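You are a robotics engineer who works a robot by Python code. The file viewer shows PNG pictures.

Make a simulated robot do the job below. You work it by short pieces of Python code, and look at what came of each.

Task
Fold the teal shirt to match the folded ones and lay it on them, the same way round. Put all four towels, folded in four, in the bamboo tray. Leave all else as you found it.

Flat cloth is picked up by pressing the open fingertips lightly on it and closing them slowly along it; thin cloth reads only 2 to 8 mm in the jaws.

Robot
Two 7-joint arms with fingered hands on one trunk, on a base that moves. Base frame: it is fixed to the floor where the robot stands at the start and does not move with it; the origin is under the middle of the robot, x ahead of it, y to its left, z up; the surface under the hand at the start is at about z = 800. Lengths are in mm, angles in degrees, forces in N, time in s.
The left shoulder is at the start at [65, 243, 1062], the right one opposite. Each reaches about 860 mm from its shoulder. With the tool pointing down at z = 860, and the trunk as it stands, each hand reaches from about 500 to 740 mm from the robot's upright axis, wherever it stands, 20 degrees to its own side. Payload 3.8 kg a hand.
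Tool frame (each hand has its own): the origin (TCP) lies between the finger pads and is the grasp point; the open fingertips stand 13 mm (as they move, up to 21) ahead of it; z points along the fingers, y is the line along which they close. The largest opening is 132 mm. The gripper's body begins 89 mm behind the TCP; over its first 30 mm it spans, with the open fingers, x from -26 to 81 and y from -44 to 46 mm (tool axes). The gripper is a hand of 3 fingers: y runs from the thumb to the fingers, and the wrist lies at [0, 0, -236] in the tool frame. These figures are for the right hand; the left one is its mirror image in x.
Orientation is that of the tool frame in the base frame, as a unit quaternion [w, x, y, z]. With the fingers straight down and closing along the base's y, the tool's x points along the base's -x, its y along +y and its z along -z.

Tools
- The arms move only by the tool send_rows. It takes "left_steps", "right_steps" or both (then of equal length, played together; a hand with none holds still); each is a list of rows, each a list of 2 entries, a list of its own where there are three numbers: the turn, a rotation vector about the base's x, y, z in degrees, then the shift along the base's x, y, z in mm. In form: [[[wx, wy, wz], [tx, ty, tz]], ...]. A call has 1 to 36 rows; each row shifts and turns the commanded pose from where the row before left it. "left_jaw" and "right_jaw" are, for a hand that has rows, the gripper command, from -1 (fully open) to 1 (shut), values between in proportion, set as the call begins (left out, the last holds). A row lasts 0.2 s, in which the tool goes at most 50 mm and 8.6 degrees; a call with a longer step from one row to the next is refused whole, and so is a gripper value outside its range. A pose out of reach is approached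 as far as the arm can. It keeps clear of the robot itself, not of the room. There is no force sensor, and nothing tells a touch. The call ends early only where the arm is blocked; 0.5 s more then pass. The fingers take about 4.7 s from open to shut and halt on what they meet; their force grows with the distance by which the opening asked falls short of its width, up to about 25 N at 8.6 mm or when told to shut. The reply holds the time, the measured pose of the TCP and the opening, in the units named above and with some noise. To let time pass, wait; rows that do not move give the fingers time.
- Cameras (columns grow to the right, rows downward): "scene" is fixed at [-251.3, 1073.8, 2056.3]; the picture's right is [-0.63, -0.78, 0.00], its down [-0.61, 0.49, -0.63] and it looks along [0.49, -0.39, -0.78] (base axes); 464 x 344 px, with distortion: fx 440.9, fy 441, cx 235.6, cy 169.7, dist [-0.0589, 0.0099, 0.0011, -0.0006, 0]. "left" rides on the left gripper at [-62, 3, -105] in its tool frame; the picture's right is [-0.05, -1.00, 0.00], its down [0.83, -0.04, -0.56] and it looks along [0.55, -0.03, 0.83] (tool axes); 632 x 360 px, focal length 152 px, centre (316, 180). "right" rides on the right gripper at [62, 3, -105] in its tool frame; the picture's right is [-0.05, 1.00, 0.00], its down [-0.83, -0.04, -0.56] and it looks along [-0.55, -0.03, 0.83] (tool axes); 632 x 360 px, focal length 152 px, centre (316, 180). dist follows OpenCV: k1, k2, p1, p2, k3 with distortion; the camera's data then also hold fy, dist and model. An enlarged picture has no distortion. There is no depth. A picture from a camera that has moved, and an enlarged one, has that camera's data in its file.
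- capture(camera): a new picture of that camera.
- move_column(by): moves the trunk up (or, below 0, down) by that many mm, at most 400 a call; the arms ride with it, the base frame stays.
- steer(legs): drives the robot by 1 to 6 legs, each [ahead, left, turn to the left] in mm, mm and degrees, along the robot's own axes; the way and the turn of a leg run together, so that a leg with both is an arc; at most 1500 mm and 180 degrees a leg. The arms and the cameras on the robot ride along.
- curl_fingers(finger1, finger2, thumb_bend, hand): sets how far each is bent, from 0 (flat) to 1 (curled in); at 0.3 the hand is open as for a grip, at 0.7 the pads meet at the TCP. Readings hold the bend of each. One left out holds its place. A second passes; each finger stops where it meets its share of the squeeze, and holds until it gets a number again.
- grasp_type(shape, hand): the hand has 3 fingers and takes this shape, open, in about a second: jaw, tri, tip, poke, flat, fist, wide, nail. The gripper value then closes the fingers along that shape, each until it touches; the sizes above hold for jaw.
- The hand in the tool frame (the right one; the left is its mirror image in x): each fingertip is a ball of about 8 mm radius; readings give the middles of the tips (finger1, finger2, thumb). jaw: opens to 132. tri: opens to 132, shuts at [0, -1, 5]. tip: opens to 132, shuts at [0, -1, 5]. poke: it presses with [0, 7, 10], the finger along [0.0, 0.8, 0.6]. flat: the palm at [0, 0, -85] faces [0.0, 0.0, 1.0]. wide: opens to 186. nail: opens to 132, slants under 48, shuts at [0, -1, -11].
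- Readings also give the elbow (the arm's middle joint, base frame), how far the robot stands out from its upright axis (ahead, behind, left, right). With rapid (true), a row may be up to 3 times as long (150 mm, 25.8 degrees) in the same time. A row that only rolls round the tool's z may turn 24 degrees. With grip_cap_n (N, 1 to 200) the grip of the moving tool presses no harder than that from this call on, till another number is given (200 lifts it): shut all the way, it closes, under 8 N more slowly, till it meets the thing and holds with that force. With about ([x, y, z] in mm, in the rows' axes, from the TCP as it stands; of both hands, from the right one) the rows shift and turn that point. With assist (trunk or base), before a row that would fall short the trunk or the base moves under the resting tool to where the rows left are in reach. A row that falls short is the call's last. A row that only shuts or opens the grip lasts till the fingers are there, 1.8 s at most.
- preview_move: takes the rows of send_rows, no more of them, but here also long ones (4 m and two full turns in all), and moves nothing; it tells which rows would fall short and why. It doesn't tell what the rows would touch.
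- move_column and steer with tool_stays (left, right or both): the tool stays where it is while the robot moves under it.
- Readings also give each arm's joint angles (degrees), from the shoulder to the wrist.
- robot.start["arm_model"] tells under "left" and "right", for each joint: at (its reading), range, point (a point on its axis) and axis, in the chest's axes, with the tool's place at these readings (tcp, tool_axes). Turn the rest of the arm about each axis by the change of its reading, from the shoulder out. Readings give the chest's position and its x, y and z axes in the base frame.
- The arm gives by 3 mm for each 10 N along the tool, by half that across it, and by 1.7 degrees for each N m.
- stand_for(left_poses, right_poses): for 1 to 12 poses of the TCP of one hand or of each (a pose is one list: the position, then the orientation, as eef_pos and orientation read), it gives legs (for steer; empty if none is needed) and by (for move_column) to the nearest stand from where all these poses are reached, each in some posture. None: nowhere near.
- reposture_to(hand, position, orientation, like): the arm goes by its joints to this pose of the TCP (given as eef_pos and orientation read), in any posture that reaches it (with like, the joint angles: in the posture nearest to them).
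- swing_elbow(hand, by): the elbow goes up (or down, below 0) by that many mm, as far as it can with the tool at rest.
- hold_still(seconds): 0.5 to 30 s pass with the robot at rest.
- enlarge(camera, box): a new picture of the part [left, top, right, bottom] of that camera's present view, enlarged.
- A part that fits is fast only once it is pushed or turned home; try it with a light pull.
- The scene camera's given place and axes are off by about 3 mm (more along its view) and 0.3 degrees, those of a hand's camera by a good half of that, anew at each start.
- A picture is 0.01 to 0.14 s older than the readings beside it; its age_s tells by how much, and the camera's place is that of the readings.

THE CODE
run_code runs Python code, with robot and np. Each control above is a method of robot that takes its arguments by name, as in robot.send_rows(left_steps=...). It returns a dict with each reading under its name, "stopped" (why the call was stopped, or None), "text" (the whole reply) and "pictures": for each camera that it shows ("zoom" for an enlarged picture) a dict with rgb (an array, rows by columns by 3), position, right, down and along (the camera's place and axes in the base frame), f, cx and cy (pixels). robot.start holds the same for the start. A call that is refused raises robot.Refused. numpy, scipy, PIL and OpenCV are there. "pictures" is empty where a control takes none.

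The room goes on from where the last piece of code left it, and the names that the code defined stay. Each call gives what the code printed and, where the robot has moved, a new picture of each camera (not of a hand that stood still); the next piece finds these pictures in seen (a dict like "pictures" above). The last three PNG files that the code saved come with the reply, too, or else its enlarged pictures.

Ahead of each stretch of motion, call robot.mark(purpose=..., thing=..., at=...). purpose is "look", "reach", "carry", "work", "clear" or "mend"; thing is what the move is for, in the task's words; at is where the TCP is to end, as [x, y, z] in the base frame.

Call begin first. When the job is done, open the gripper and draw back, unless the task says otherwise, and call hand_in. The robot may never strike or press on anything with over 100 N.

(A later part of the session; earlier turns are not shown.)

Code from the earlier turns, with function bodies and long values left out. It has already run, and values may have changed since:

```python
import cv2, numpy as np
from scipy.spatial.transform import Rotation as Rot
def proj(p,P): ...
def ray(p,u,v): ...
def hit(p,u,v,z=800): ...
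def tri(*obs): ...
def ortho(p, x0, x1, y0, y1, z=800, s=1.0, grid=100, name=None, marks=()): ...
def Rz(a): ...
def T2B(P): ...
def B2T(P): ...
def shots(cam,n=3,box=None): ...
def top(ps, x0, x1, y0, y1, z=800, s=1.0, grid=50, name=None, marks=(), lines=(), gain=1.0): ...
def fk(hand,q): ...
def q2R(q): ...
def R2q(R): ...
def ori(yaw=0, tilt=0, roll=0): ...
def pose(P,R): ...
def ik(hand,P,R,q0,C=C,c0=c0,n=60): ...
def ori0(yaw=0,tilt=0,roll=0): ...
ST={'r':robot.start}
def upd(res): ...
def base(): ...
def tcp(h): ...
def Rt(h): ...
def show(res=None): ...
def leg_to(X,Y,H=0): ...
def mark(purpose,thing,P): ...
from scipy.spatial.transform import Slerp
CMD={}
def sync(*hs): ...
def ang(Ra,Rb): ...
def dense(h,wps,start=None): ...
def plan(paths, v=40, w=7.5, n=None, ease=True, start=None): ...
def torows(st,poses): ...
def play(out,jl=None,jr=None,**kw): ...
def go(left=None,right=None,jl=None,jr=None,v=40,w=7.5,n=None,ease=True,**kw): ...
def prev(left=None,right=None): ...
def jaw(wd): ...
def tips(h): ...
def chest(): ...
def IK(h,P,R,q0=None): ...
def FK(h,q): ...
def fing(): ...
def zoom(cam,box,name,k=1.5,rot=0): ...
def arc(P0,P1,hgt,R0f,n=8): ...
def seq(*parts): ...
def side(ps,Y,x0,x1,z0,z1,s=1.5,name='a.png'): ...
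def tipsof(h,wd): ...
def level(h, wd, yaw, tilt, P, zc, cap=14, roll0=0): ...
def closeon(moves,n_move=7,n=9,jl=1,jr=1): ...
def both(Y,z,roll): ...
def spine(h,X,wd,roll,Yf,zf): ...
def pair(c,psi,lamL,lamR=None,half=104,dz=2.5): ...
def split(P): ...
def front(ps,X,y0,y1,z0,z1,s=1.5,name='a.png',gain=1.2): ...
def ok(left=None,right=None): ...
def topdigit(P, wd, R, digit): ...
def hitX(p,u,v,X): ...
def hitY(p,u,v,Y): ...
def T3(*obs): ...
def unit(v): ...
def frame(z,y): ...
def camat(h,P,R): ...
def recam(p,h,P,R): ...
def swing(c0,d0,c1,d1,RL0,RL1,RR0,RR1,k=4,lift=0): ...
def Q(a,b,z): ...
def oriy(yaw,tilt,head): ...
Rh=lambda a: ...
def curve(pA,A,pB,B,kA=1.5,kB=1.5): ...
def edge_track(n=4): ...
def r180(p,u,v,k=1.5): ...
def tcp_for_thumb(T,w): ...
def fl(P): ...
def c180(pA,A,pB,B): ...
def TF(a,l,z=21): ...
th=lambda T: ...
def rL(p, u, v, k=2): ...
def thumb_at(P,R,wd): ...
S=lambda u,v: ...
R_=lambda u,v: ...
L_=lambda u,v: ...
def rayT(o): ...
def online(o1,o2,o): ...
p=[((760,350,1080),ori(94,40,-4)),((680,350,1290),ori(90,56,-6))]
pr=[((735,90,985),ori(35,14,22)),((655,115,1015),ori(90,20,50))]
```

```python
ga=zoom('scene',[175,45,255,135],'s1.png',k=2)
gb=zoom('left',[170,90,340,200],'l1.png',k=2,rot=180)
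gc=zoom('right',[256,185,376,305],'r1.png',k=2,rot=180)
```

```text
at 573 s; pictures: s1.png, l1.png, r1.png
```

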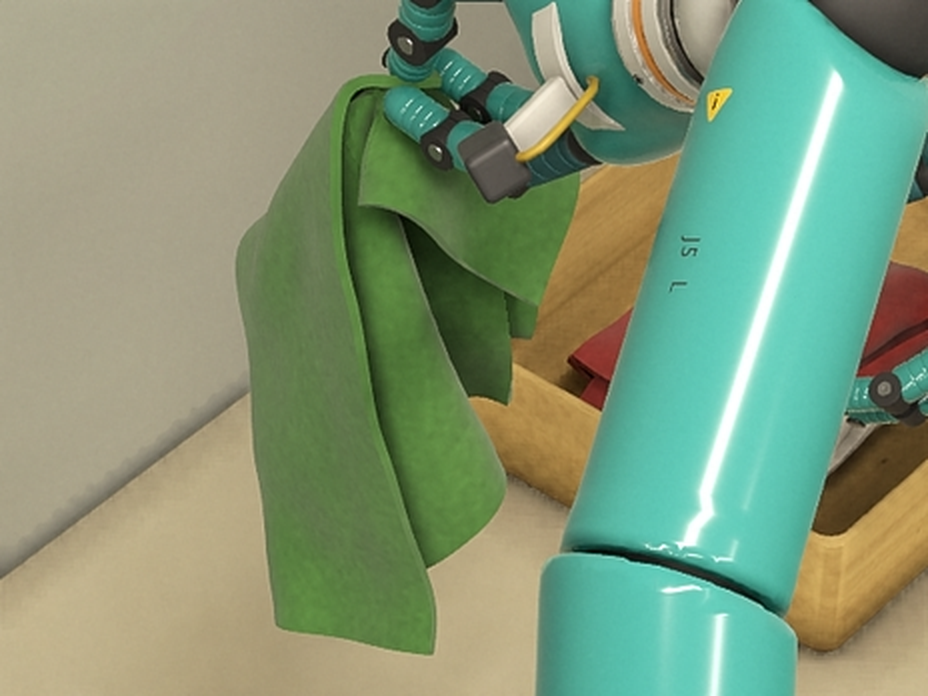

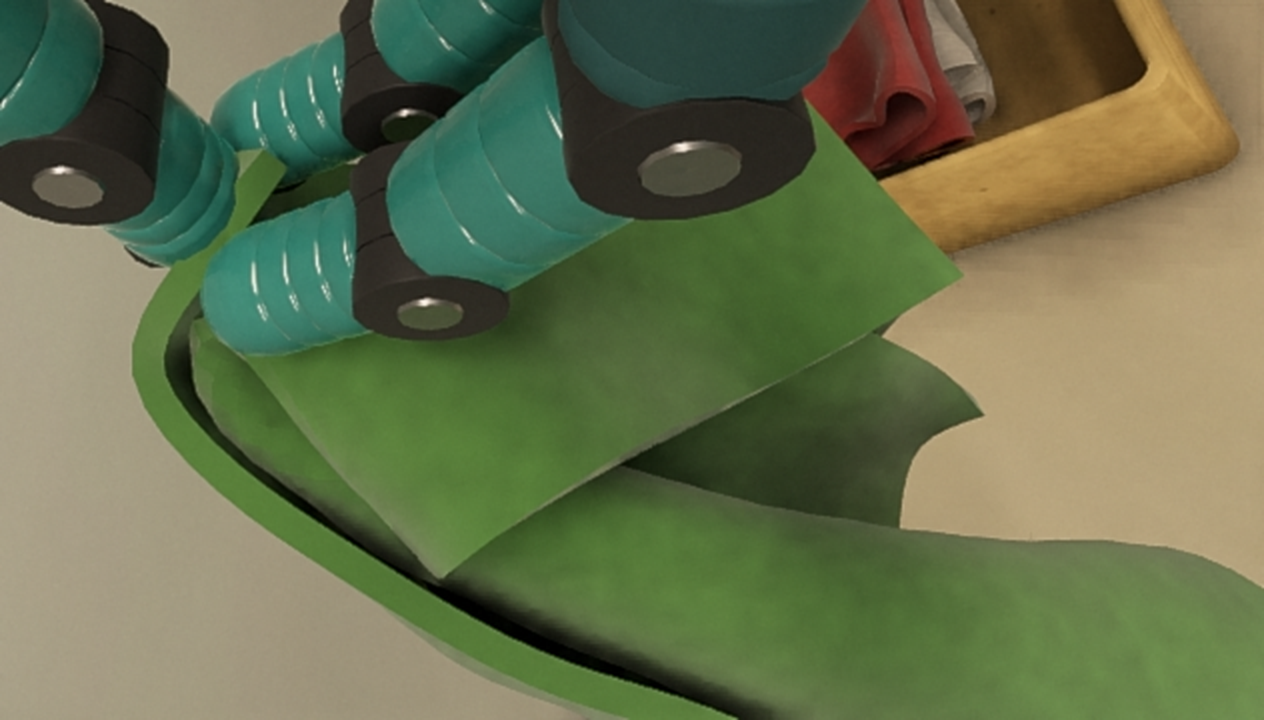

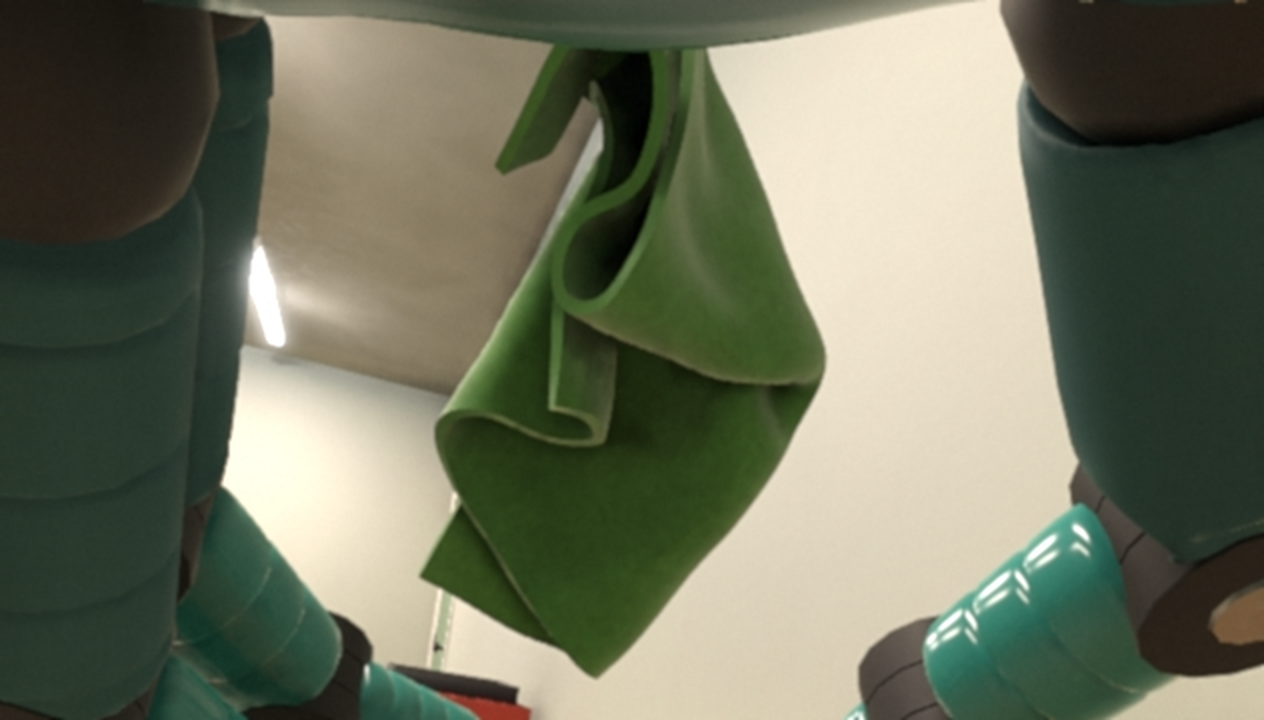

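```python
L_=lambda u,v:r180(gb,u,v,2)
print('C2',T3(S(540,308),L_(962,275),R_(502,170)),T3(L_(962,275),R_(502,170)))
print('C4',T3(S(510,402),L_(984,414),R_(552,408)))
print('C3',T3(S(433,652),R_(422,576)))
print('bottom',T3(S(277,628),R_(597,677)))
print('e24 fold',T3(S(360,205),L_(440,577)))
print('e21',online(L_(962,275),L_(805,97),R_(530,110)),online(L_(962,275),L_(805,97),R_(560,50)))
for uv in [(500,288),(450,260),(400,212)]: print('e24',online(L_(962,275),L_(620,463),S(*uv)).round(0))
for uv in [(555,265),(575,210)]: print('e21s',online(L_(962,275),L_(805,97),S(*uv)).round(0))
print('loop',T3(S(530,338),R_(585,305)))
```

```text
C2 (array([ 641.1,  336.7, 1195.3]), array([1.2, 1.9, 1.1])) (array([ 641. ,  337. , 1194.7]), array([1.4, 1.4]))
C4 (array([ 670.6,  323.6, 1119.3]), array([2.8, 2.1, 1.1]))
C3 (array([ 642.6,  405.3, 1059. ]), array([1.1, 1.1]))
bottom (array([ 726.8,  413.5, 1028.1]), array([1.4, 1.4]))
e24 fold (array([ 684.6,  385.3, 1251.7]), array([2.3, 2.3]))
e21 [ 646.13476611  314.44395917 1205.20413835] [ 650.48991869  297.50403533 1215.63196902]
e24 [ 648.  351. 1212.]
e24 [ 661.  364. 1227.]
e24 [ 663.  387. 1263.]
e21s [ 641.  327. 1212.]
e21s [ 644.  311. 1226.]
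loop (array([ 672.2,  307.5, 1147.3]), array([1.6, 1.6]))
at 573 s; pictures: none, as the robot has not moved
```

```python
zR=unit(np.array([0.45,0.85,0.25]));yR=np.array([-0.88,0.40,0.22])
RR=frame(zR,yR)
Gr=np.array([625,369,1137.])
pl=[((670,365,1250),ori(90,44,-6)),((660,380,1210),ori(90,32,-6))]
pr=[((615,190,1060),frame([0.42,0.88,-0.2],[-0.9,0.43,0])),(Gr-zR*85,RR)]
print(ok(left=pl+[pl[-1]],right=pr+[(Gr,RR)]))
```

```text
True
at 573 s; pictures: scene
```

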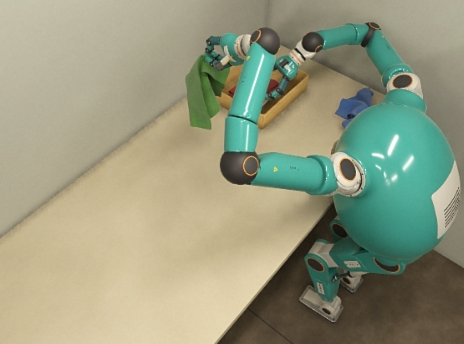

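```python
mark('reach','green towel',Gr)
go(left=pl,right=pr,jr=jaw(28),v=30)
robot.hold_still(seconds=0.5)
show()
ga=zoom('scene',[150,55,260,165],'s1.png',k=2)
gb=zoom('left',[170,70,370,220],'l1.png',k=2,rot=180)
gc=zoom('right',[186,90,446,290],'r1.png',k=2,rot=180)
```

```text
rows 11 err {'left': [-0.7, 0.5, 3.0, np.float64(0.5)], 'right': [2.9, -6.5, -0.1, np.float64(1.4)]} w 0.0 28.2 stopped stopped in row 11 (right hand): the arm was blocked; the commanded pose is now the measured one
time: 576.7
left_eef_pos: [567.6, 507.3, 1213.0]
left_orientation: [-0.186, 0.754, -0.593, 0.213]
left_grip_width: 0.0
left_shape: jaw
left_bend: [0.71, 0.71, 0.7]
left_fingertips: [[-11.3, 5.3, 5.9], [12.3, 3.9, 6.4], [0.1, -6.6, 5.8]]
left_joint angles: [147.1, 88.0, -70.8, 101.8, 103.2, -97.7, -128.4]
left_elbow: [254.1, 662.0, 1241.1]
right_eef_pos: [517.7, 404.2, 1115.5]
right_orientation: [0
Traceback (most recent call last):
  File "code208", line 2, in <module>
    go(left=pl,right=pr,jr=jaw(28),v=30)
    ~~^^^^^^^^^^^^^^^^^^^^^^^^^^^^^^^^^^
  File "code9", line 53, in go
    return play(plan(paths,v,w,n,ease),jl,jr,**kw)
  File "code9", line 49, in play
    print(res['text'][:400]);sync(*out.keys());raise RuntimeError('stopped')
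                                               ^^^^^^^^^^^^^^^^^^^^^^^^^^^^^
RuntimeError: stopped
at 577 s; pictures: scene, right, left
```

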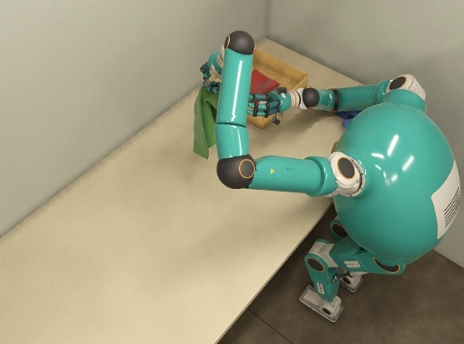

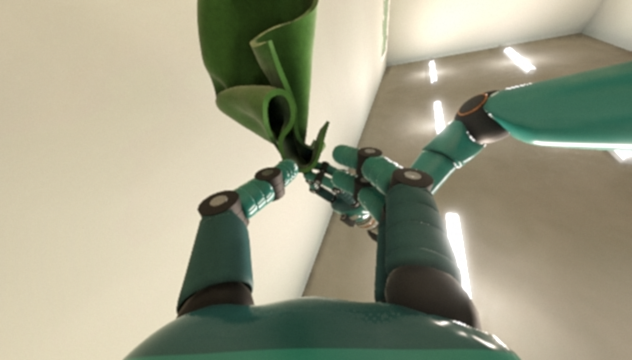

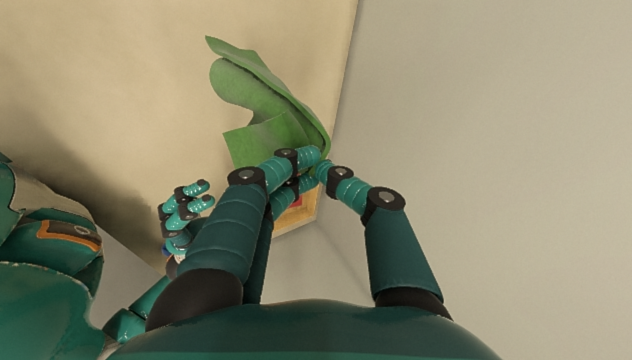

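```python
show()
print(ST['r']['text'])
print([ (j.get('range')) for j in robot.start['arm_model']['right']['joints']] if 'joints' in robot.start['arm_model']['right'] else robot.start['arm_model']['right'])
ga=zoom('scene',[260,40,464,190],'s1.png',k=2)
gb=zoom('left',[0,150,300,360],'l1.png',k=2,rot=180)
```

```text
t 576.7 base [153.2 117.8   0. ] stopped stopped in row 11 (right hand): the arm was blocked; the commanded pose is now the measured one chest [ 194.  116. 1075.] pitch 26.7
left [ 659.3  380.5 1213. ] z [ 0.54 -0.08 -0.84] y [-0.84 -0.06 -0.53] w 0.0 q [147.1, 88.0, -70.8, 101.8, 103.2, -97.7, -128.4] elb [ 384.  596. 1241.]
right [ 589.4  289.8 1115.5] z [0.45 0.86 0.24] y [-0.89  0.41  0.2 ] w 28.2 q [74.3, 21.7, -40.6, 128.6, 6.3, -41.9, -35.2] elb [ 492. -148.  873.]
time: 576.7
left_eef_pos: [567.6, 507.3, 1213.0]
left_orientation: [-0.186, 0.754, -0.593, 0.213]
left_grip_width: 0.0
left_shape: jaw
left_bend: [0.71, 0.71, 0.7]
left_fingertips: [[-11.3, 5.3, 5.9], [12.3, 3.9, 6.4], [0.1, -6.6, 5.8]]
left_joint angles: [147.1, 88.0, -70.8, 101.8, 103.2, -97.7, -128.4]
left_elbow: [254.1, 662.0, 1241.1]
right_eef_pos: [517.7, 404.2, 1115.5]
right_orientation: [0.574, -0.318, 0.529, 0.538]
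right_grip_width: 28.2
right_shape: jaw
right_bend: [0.62, 0.62, 0.62]
right_fingertips: [[12.1, 21.7, 4.8], [-12.0, 21.7, 5.9], [0.3, -22.9, 4.1]]
right_joint angles: [74.3, 21.7, -40.6, 128.6, 6.3, -41.9, -35.2]
right_elbow: [512.0, -44.1, 872.9]
left joints allow a turn about the tool's z of: [40.0, -300.0]
right joints allow a turn about the tool's z of: [110.0, -260.0]
trunk travel left (down, up): [-375.0, 106.0]
robot x, y, heading: [125.9, 146.6, 11.8]
stands out: [530.0, 280.0, 550.0, 340.0]
chest position: [166.4, 153.5, 1074.6]
chest axes: [[0.8741, 0.1841, -0.4495], [-0.2062, 0.9785, -0.0001], [0.4398, 0.0927, 0.8933]]
stopped in row 11 (right hand): the arm was blocked; the commanded pose is now the measured one
{'at': [115.12, 31.36, -48.29, 95.83, 93.76, -115.49, 0.44], 'range': [[-66.0, 170.0], [-23.0, 147.0], [-147.0, 147.0], [2.0, 144.0], [-164.0, 164.0], [-115.0, 115.0], [-172.0, 172.0]], 'point': [[20.0, -173.9, 0.0], [38.5, -234.3, 27.8], [123.4, -245.2, 72.8], [318.0, -244.1, 190.8], [323.9, -159.1, 242.6], [282.3, 22.8, 320.7], [307.4, 23.3, 271.8]], 'axis': [[0.0, -0.9553, 0.2955], [0.4245, -0.2676, -0.865], [0.8778, -0.1123, 0.4656], [-0.4644, -0.437, 0.7703], [-0.2056, 0.8992, 0.3862], [0.89, 0.0077, 0.4559], [0.4558, 0.008, -0.89]], 'slides': [False, False, False, False, False, False, False], 'tcp': [390.1, 24.7, 110.4], 'tool_axes': [[-0.8901, 0.0001, -0.4558], [-0.0036, 1.0, 0.0072], [0.4558, 0.008, -0.89]]}
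at 579 s; pictures: s1.png, l1.png
```

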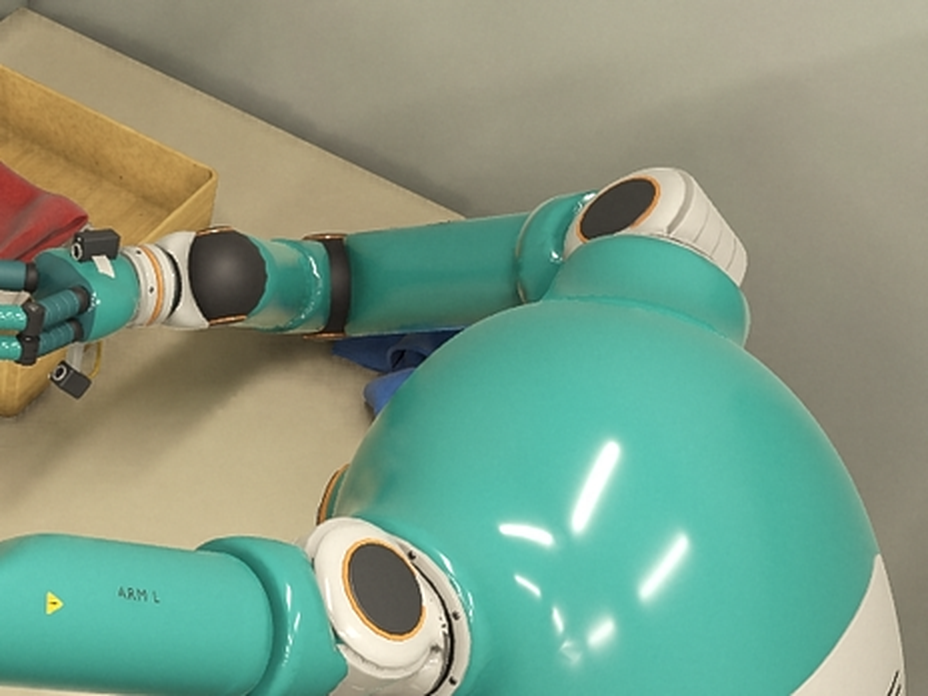

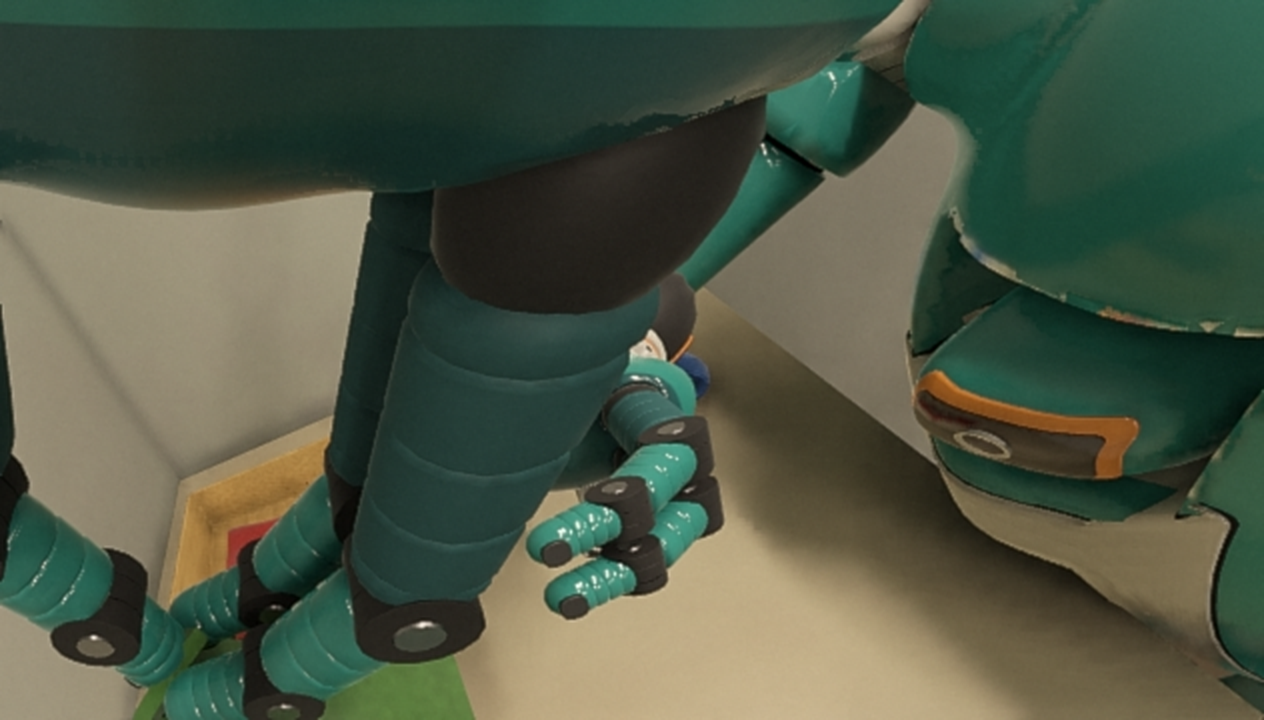

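```python
mark('mend','green towel',tcp('right'))
upd(robot.swing_elbow(hand='right',by=110));sync()
show()
ga=zoom('scene',[300,70,420,160],'s1.png',k=2)
gb=zoom('left',[170,70,370,220],'l1.png',k=2,rot=180)
gc=zoom('right',[216,70,416,220],'r1.png',k=2,rot=180)
```

```text
t 580.1 base [153.2 117.8   0. ] stopped None chest [ 194.  116. 1075.] pitch 26.7
left [ 659.9  380.5 1211.7] z [ 0.53 -0.08 -0.84] y [-0.85 -0.06 -0.53] w 0.0 q [147.0, 88.0, -70.9, 101.9, 103.1, -97.6, -128.4] elb [ 384.  596. 1241.]
right [ 590.   289.8 1115.3] z [0.46 0.86 0.24] y [-0.89  0.41  0.2 ] w 28.2 q [91.6, 37.2, -58.4, 129.3, -12.4, -43.5, 2.1] elb [ 539. -195.  978.]
at 580 s; pictures: scene, s1.png, l1.png, r1.png
```

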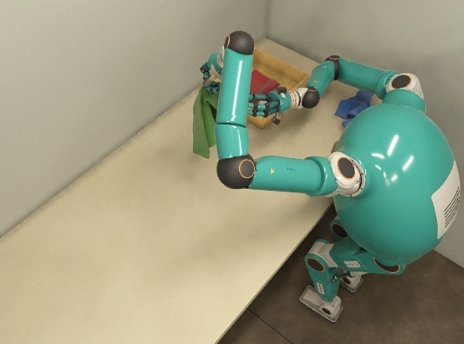

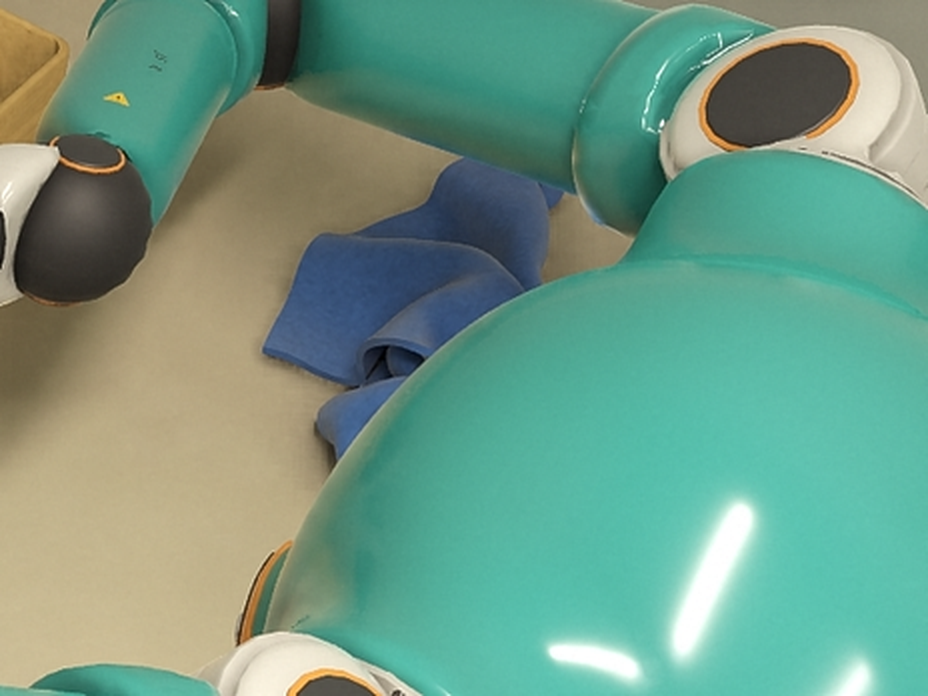

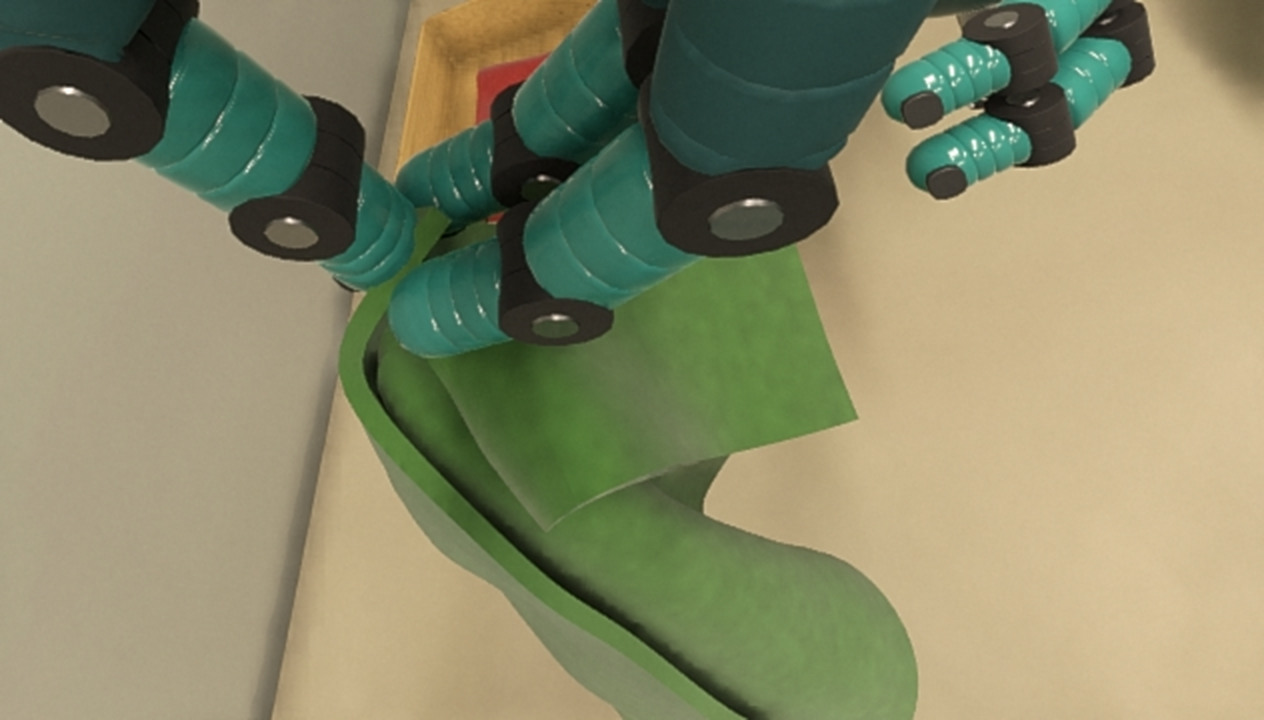

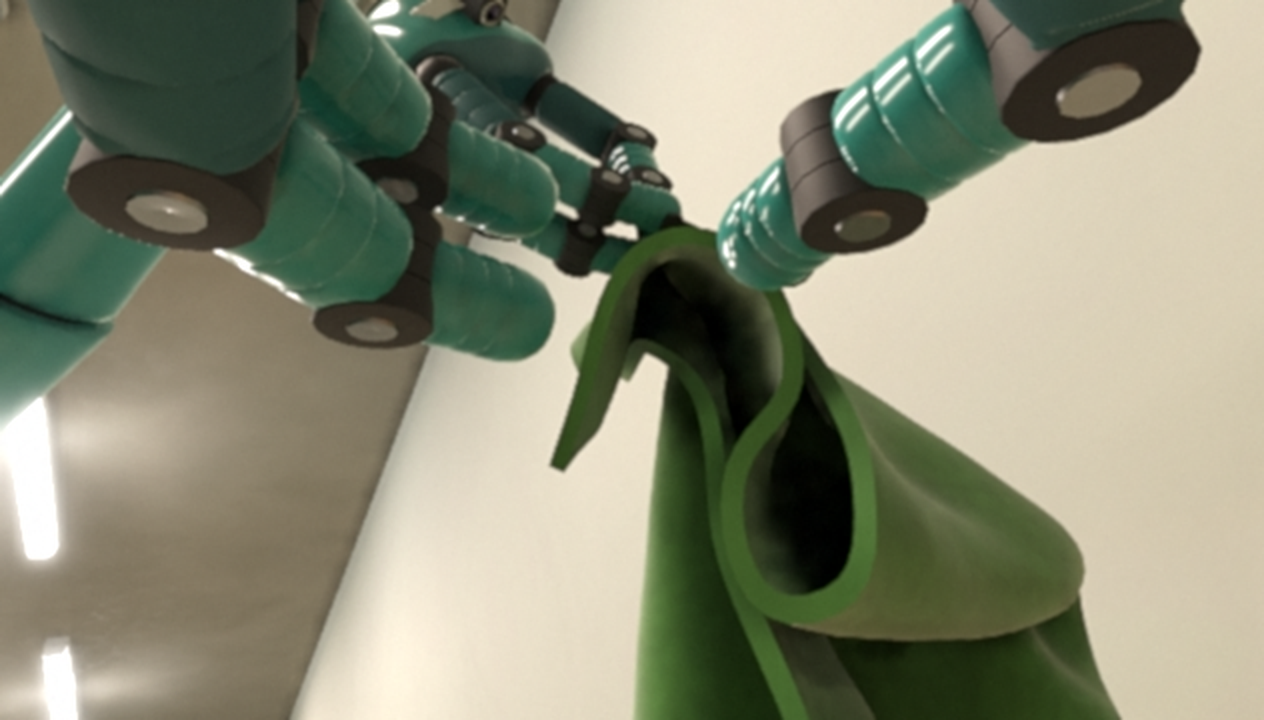

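```python
def tool(h,P): return (Rt(h).T@T2B(np.array(P,float)-tcp(h))).round(1)
C2,e=T3(L_(857,418),R_(557,467));print(C2,e,tool('right',C2))
E=[online(L_(857,418),L_(796,248),R_(*uv)) for uv in [(580,400),(600,325)]]
for x in E: print('e21',x.round(0),tool('right',x))
F=[online(L_(857,418),L_(700,461),R_(*uv)) for uv in [(596,430),(620,375)]]
for x in F: print('e24',x.round(0),tool('right',x))
print(tips('right').round(0)); print('finger seen by left',T3(L_(930,170),R_(505,315)),T3(L_(905,97),R_(515,193)))
```

```text
[ 608.6  381.7 1124.7] [4. 4.] [17.5 23.6 89.6]
e21 [ 607.  352. 1126.] [ 7.1 12.4 63.5]
e21 [ 608.  336. 1136.] [-6.8  7.  52.7]
e24 [ 637.  400. 1150.] [ -2.8  10.9 124.6]
e24 [ 664.  420. 1186.] [-33.2   2.6 162.1]
[[ 572.  307. 1109.]
 [ 574.  300. 1133.]
 [ 612.  284. 1111.]]
finger seen by left (array([ 578.8,  326.4, 1125.6]), array([2.7, 2.7])) (array([ 574.1,  298.2, 1124.6]), array([4.8, 4.8]))
at 580 s; pictures: none, as the robot has not moved
```

```python
def px180(p,P,k=2): return ((np.array(p['rgb'].shape[1::-1])-1-proj(p,T2B(P)))*k).round(0)
print([px180(gb,t) for t in tips('right')],[px180(gc,t) for t in tips('right')])
print([px180(gc,t) for t in tips('left')])
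offs=[]
for t,uv in zip(tips('right')[:2],[(936,172),(911,98)]):
    c0,d0=rayT(L_(*uv)); v=t-c0; offs.append(v-(v@d0)*d0); print(offs[-1].round(1))
gb2=dict(gb);gb2['position']=gb['position']+T2B(np.mean(offs,0))
L2=lambda u,v:r180(gb2,u,v,2)
C2,e=T3(L2(857,418),R_(557,467));print(C2,e,tool('right',C2))
for uv in [(580,400),(600,325)]: x=online(L2(857,418),L2(796,248),R_(*uv));print('e21',x.round(0),tool('right',x))
print(T3(L2(548,528),R_(578,345)),T3(L2(548,528),R_(628,378)))
print(rayT(L2(857,418)),rayT(R_(557,467)))
```

```text
[array([929., 137.]), array([902.,  63.]), array([748., 117.])] [array([502., 320.]), array([509., 199.]), array([764., 242.])]
[array([626., 289.]), array([654., 239.]), array([656., 257.])]
[-0.9 -7.4  5.5]
[-0.4 -6.8  5.9]
[ 606.4  372.1 1120.3] [1.8 1.8] [19.  20.7 79.3]
e21 [ 606.  350. 1125.] [ 7.8 12.3 61.3]
e21 [ 607.  334. 1134.] [-5.9  6.9 50.7]
(array([ 645.3,  412.9, 1192.9]), array([0.4, 0.4])) (array([ 655.6,  405.6, 1171.9]), array([2.1, 2.1]))
(array([ 599.74002066,  442.63108717, 1297.69510307]), array([ 0.02717348, -0.36465161, -0.93074744])) (array([ 534.52642998,  219.22423602, 1032.7       ]), array([0.38517159, 0.79845296, 0.4627264 ]))
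at 580 s; pictures: none, as the robot has not moved
```

```python
def intool(h,v): return tcp(h)+B2T(Rt(h)@np.array(v,float))
RR=CMD['right'][1]
Gr=intool('right',(-4,9,77));print(Gr)
p=[(intool('right',(-4,9,35)),RR),(Gr,RR)]
mark('reach','green towel',Gr)
if ok(right=p): go(right=p,jr=jaw(23),v=16)
show()
gb=zoom('left',[170,70,370,220],'l1.png',k=2,rot=180)
gc=zoom('right',[216,70,416,220],'r1.png',k=2,rot=180)
```

```text
[ 617.43066643  358.34275401 1139.21888439]
rows 7 err {'right': [-0.5, -1.7, -0.3, np.float64(0.2)]} w 0.0 22.6 stopped None
t 582.9 base [153.2 117.8   0. ] stopped None chest [ 194.  116. 1075.] pitch 26.7
left [ 659.7  380.2 1212.2] z [ 0.53 -0.08 -0.84] y [-0.85 -0.06 -0.53] w 0.0 q [147.0, 88.0, -70.9, 101.9, 103.1, -97.6, -128.4] elb [ 384.  596. 1241.]
right [ 617.   356.7 1138.9] z [0.46 0.86 0.24] y [-0.89  0.41  0.2 ] w 22.6 q [99.4, 27.4, -59.1, 115.0, -10.6, -41.4, 2.2] elb [ 555. -130. 1002.]
at 583 s; pictures: scene, right, l1.png, r1.png
```

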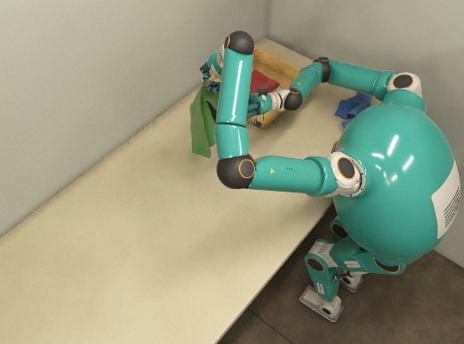

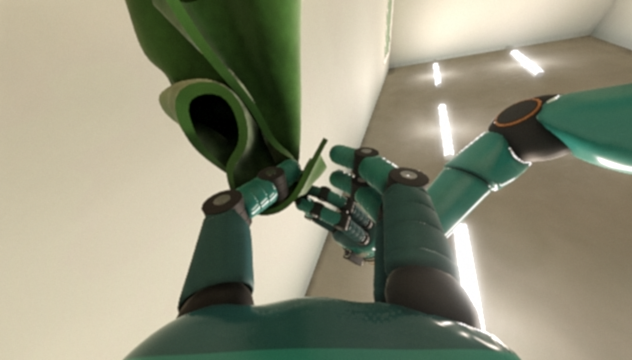

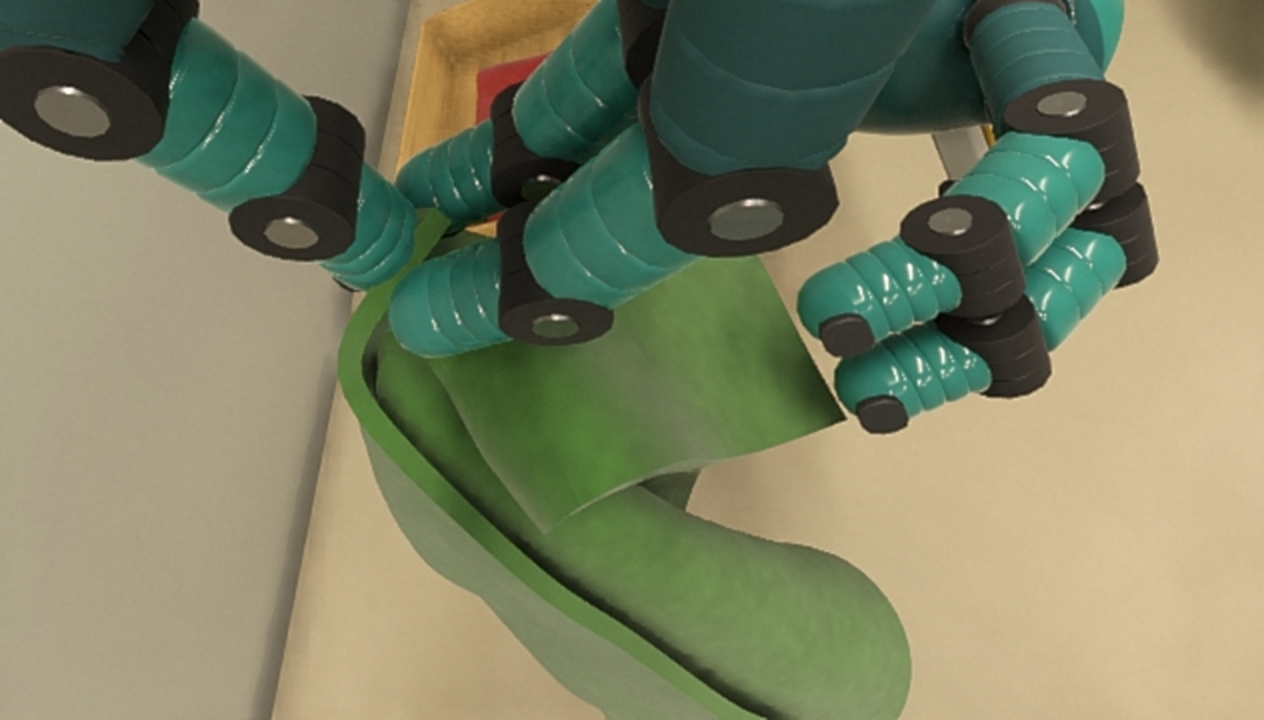

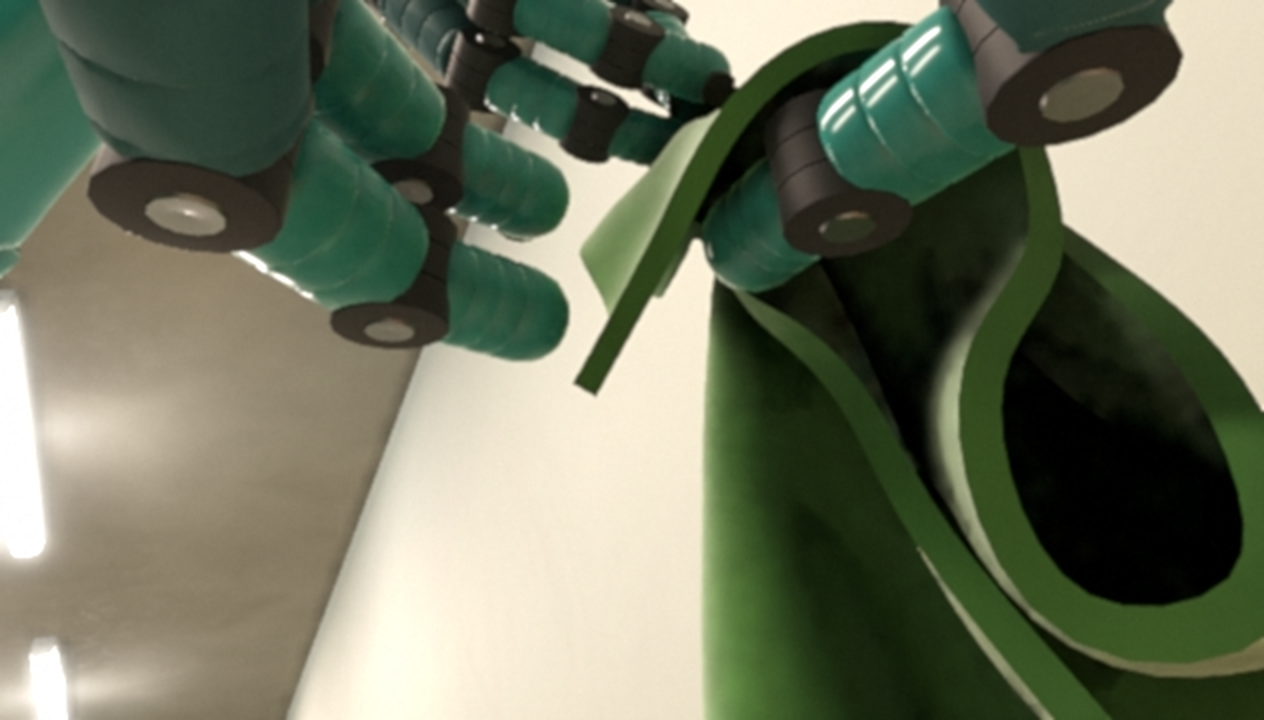

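```python
def calib(p,ts,uvs):
    offs=[]
    for t,uv in zip(ts,uvs):
        c0,d0=rayT(r180(p,*uv,2)); v=t-c0; offs.append(v-(v@d0)*d0)
    q=dict(p);q['position']=p['position']+T2B(np.mean(offs,0));print('off',np.round(offs,1));return q
gb2=calib(gb,tips('right')[:2],[(872,378),(838,302)])
C2,e=T3(L2(846,420),R_(587,388));print(C2,e,tool('right',C2))
for uv in [(640,290),(690,200)]: x=online(L2(846,420),L2(762,256),R_(*uv));print('e21',x.round(0),tool('right',x))
```

```text
off [[ 0.4 -6.6  2.9]
 [ 0.8 -7.4  4.1]]
[ 609.3  372.5 1117.6] [1.2 1.2] [25.6  9.   5.1]
e21 [ 612.  354. 1122.] [15.5 -0.6 -8.4]
e21 [ 615.  340. 1127.] [  6.6  -8.1 -18. ]
at 583 s; pictures: none, as the robot has not moved
```

```python
closeon({'right':(intool('right',(1,-2,1)),RR)},n_move=3,n=7)
fing();show()
gb=zoom('left',[170,70,370,220],'l1.png',k=2,rot=180)
gc=zoom('right',[216,70,416,220],'r1.png',k=2,rot=180)
```

```text
rows 7 err {'right': [-1.0, -1.1, 0.0, np.float64(0.2)]} w 0.0 0.0 stopped None
left [[-11.3, 5.3, 5.9], [12.3, 3.9, 6.4], [0.1, -6.6, 5.8]] [0.71, 0.71, 0.7] tipz [1203.3 1206.  1210.8]
right [[12.4, 3.4, 5.5], [-11.9, 6.4, 7.3], [-0.6, -8.6, 5.1]] [0.71, 0.7, 0.7] tipz [1128.  1152.1 1137.8]
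t 585.0 base [153.2 117.8   0. ] stopped None chest [ 194.  116. 1075.] pitch 26.7
left [ 659.7  380.3 1212.2] z [ 0.53 -0.08 -0.84] y [-0.85 -0.06 -0.53] w 0.0 q [147.0, 88.0, -70.9, 101.9, 103.1, -97.6, -128.4] elb [ 384.  596. 1241.]
right [ 618.1  355.9 1137.8] z [0.45 0.86 0.24] y [-0.89  0.41  0.2 ] w 0.0 q [99.1, 27.6, -59.1, 114.9, -10.7, -41.1, 2.3] elb [ 555. -131. 1001.]
at 585 s; pictures: scene, right, l1.png, r1.png
```

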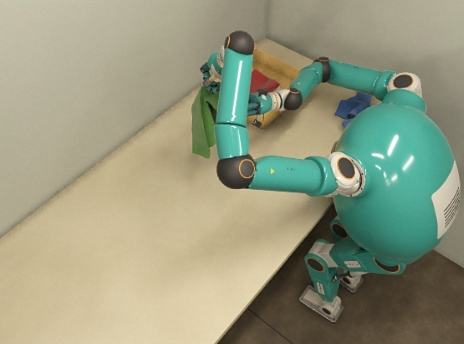

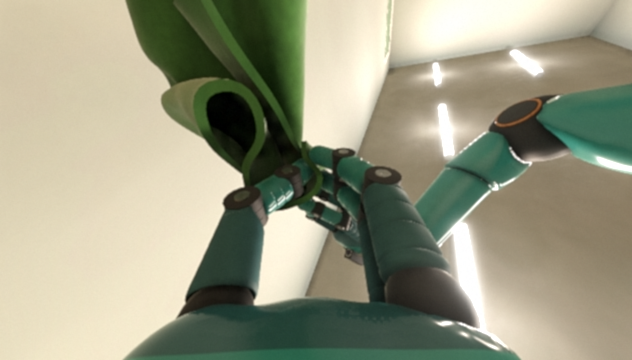

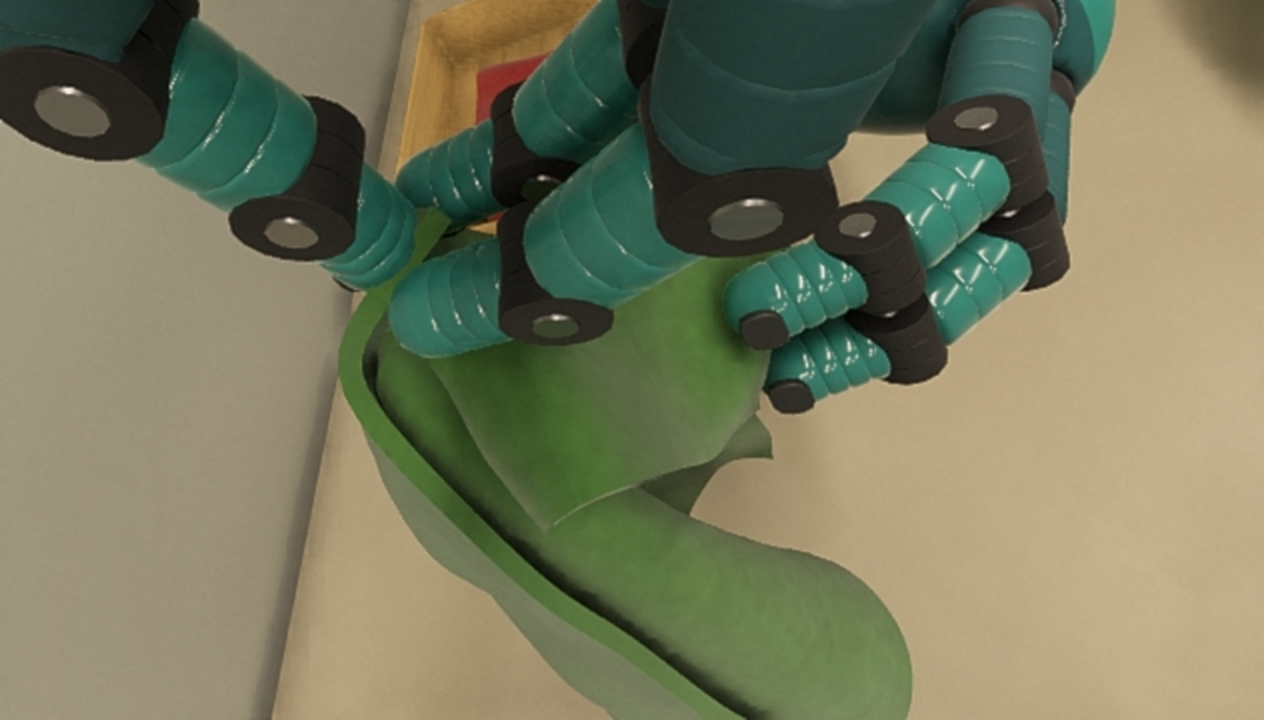

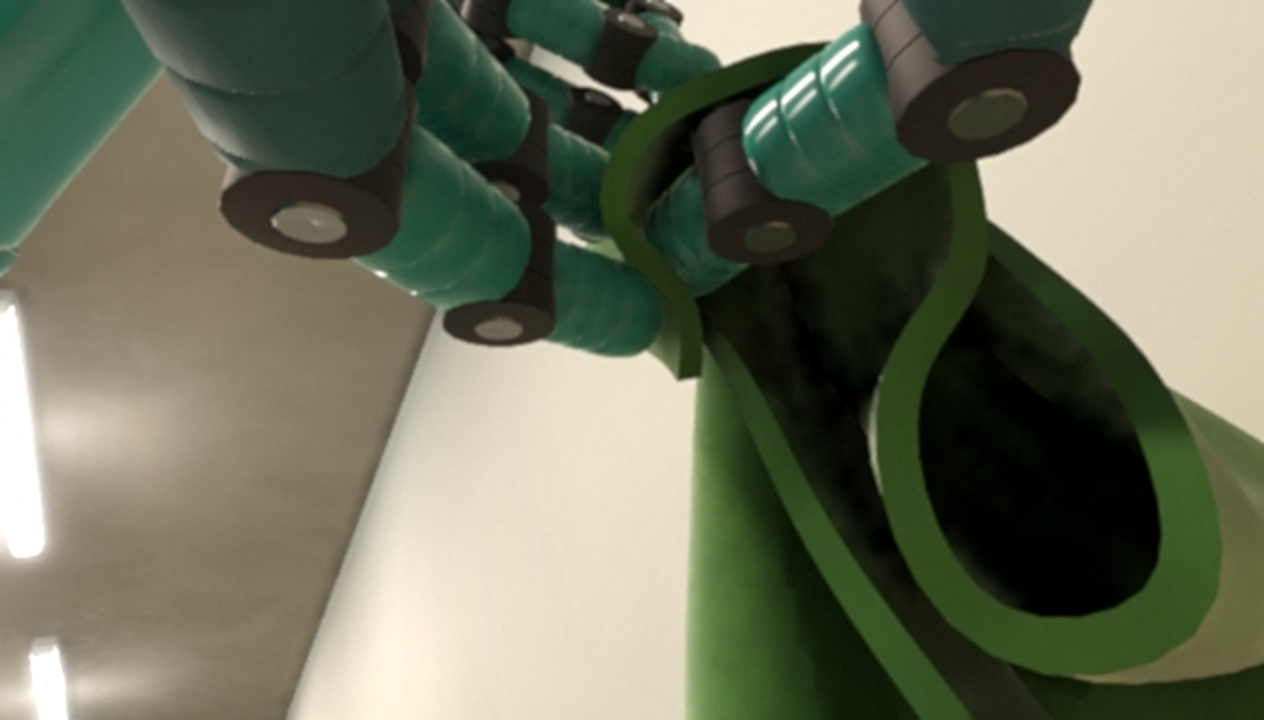

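```python
P=np.array([612,326,1126.])
mark('mend','green towel',P)
go(right=[(P,RR)],v=7)
fing();print(np.linalg.norm(tcp('left')-tcp('right')),tcp('left'),B2T(ST['r']['right_elbow']))
gb=zoom('left',[170,70,370,220],'l1.png',k=2,rot=180)
gc=zoom('right',[186,70,446,260],'r1.png',k=2,rot=180)
```

```text
rows 7 err {'right': [-0.7, -0.8, -0.4, np.float64(0.1)]} w 0.0 0.0 stopped None
left [[-11.3, 5.3, 5.9], [12.3, 3.9, 6.4], [0.1, -6.6, 5.8]] [0.71, 0.71, 0.7] tipz [1203.4 1206.1 1210.9]
right [[11.1, 2.2, 5.6], [-11.9, 6.4, 7.3], [0.0, -7.6, 5.0]] [0.72, 0.7, 0.7] tipz [1116.8 1139.9 1125.2]
113.59273744390526 [ 659.71707431  380.32778213 1212.3       ] [ 549.5469102  -161.69725875  988.1       ]
at 588 s; pictures: scene, right, l1.png, r1.png
```

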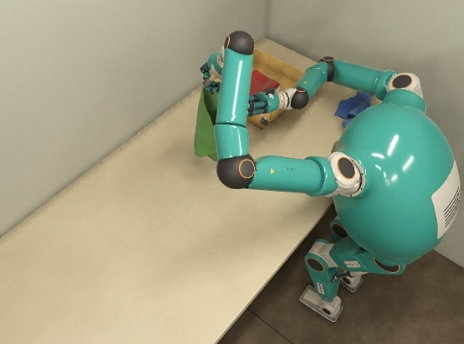

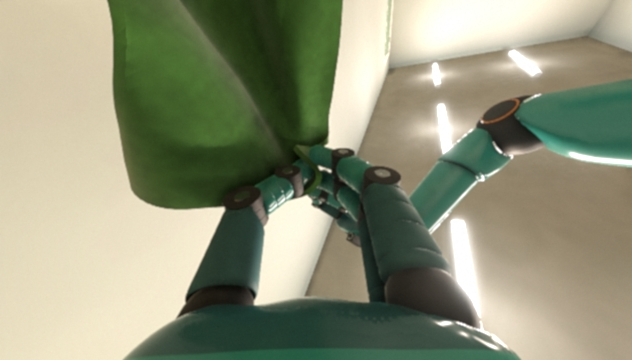

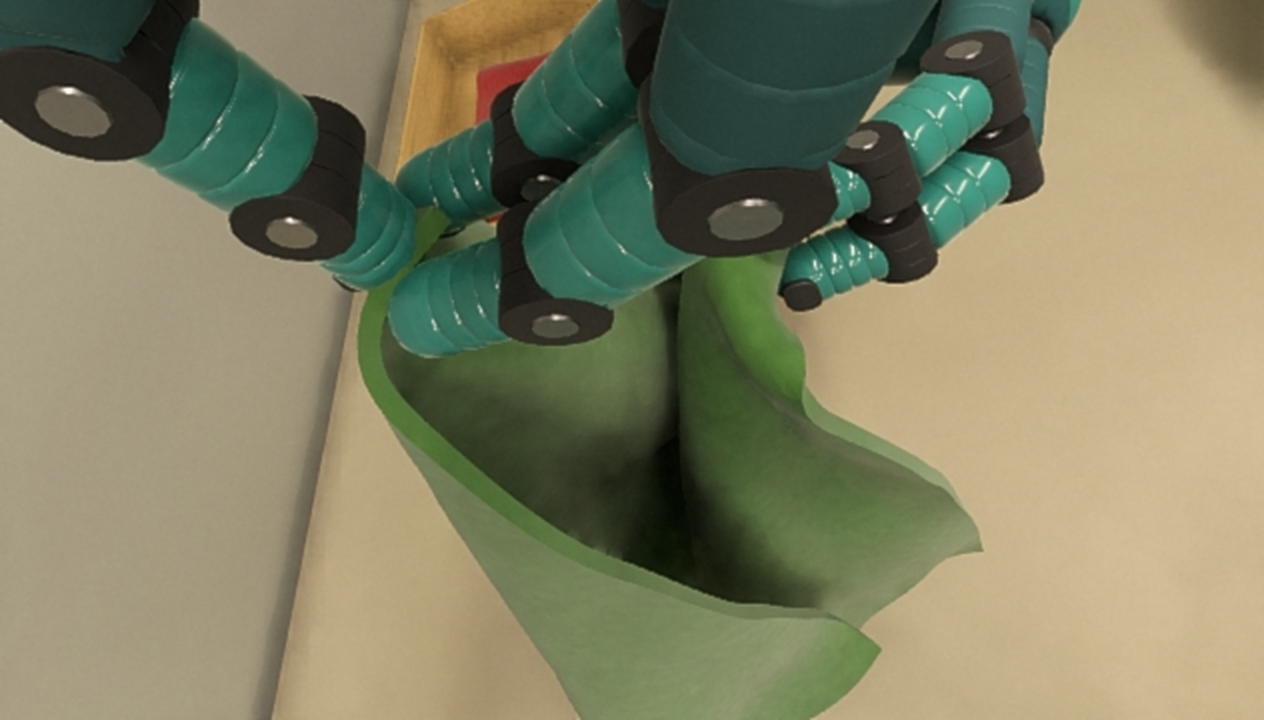

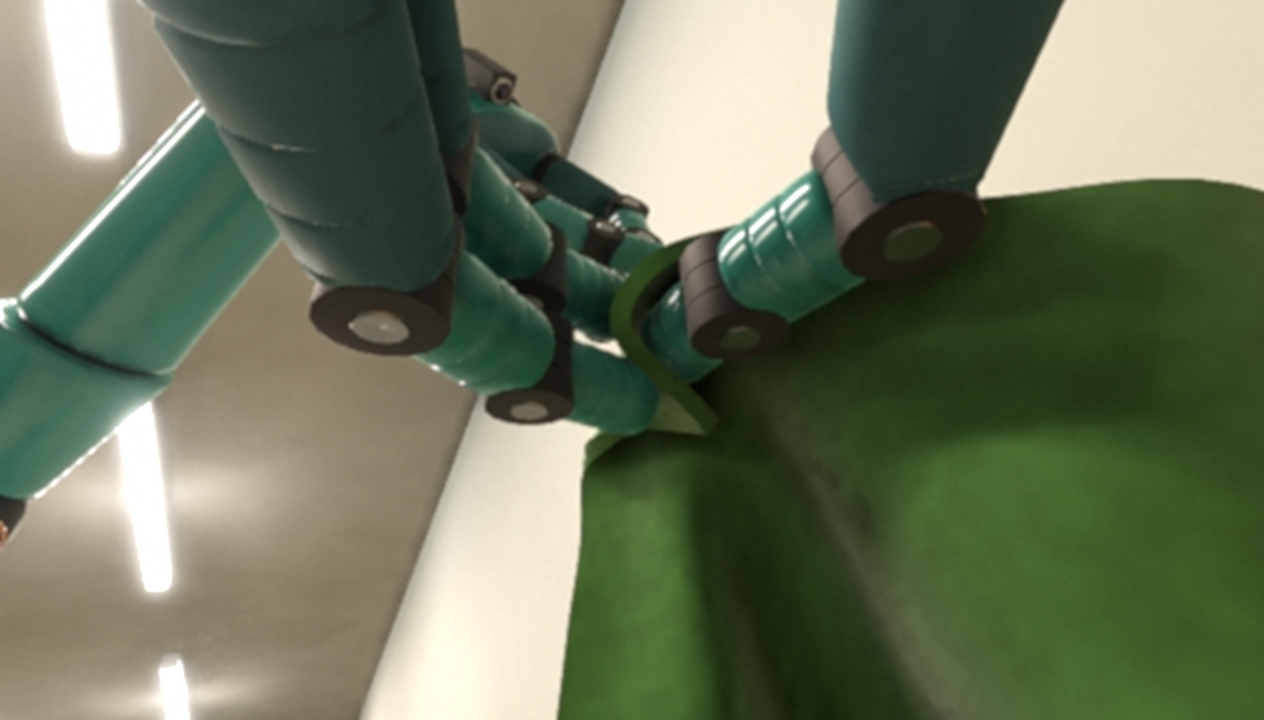

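```python
RLf=ori(90,22,-16);RRf=ori(90,22,-8)
sl=Slerp([0,1],Rot.from_matrix([CMD['left'][1],RLf]));sr=Slerp([0,1],Rot.from_matrix([CMD['right'][1],RRf]))
pl=[((640,420,1200),sl(.3).as_matrix()),((595,462,1175),sl(.65).as_matrix()),((545,482,1140),RLf)]
pr=[((600,255,1135),sr(.3).as_matrix()),((575,195,1140),sr(.65).as_matrix()),((545,168,1140),RRf)]
print(ok(left=pl,right=pr))
mark('work','green towel',pr[-1][0])
go(left=pl[:2],right=pr[:2],v=30,w=7)
show()
```

```text
True
rows 13 err {'left': [0.1, -0.2, 0.3, np.float64(0.1)], 'right': [-0.1, -0.9, -0.2, np.float64(0.4)]} w 0.0 0.0 stopped None
t 594.3 base [153.2 117.8   0. ] stopped None chest [ 195.  116. 1075.] pitch 26.7
left [ 595.1  461.8 1175.3] z [ 0.43 -0.19 -0.88] y [-0.9  -0.09 -0.42] w 0.0 q [142.5, 106.6, -69.4, 106.6, 114.9, -98.1, -138.0] elb [ 304.  647. 1198.]
right [ 574.9  194.1 1139.8] z [ 0.38  0.48 -0.79] y [-0.92  0.24 -0.3 ] w 0.0 q [152.4, 56.3, -78.3, 113.0, 105.7, -64.2, -73.7] elb [ 471. -217. 1294.]
at 594 s; pictures: scene, right, left
```

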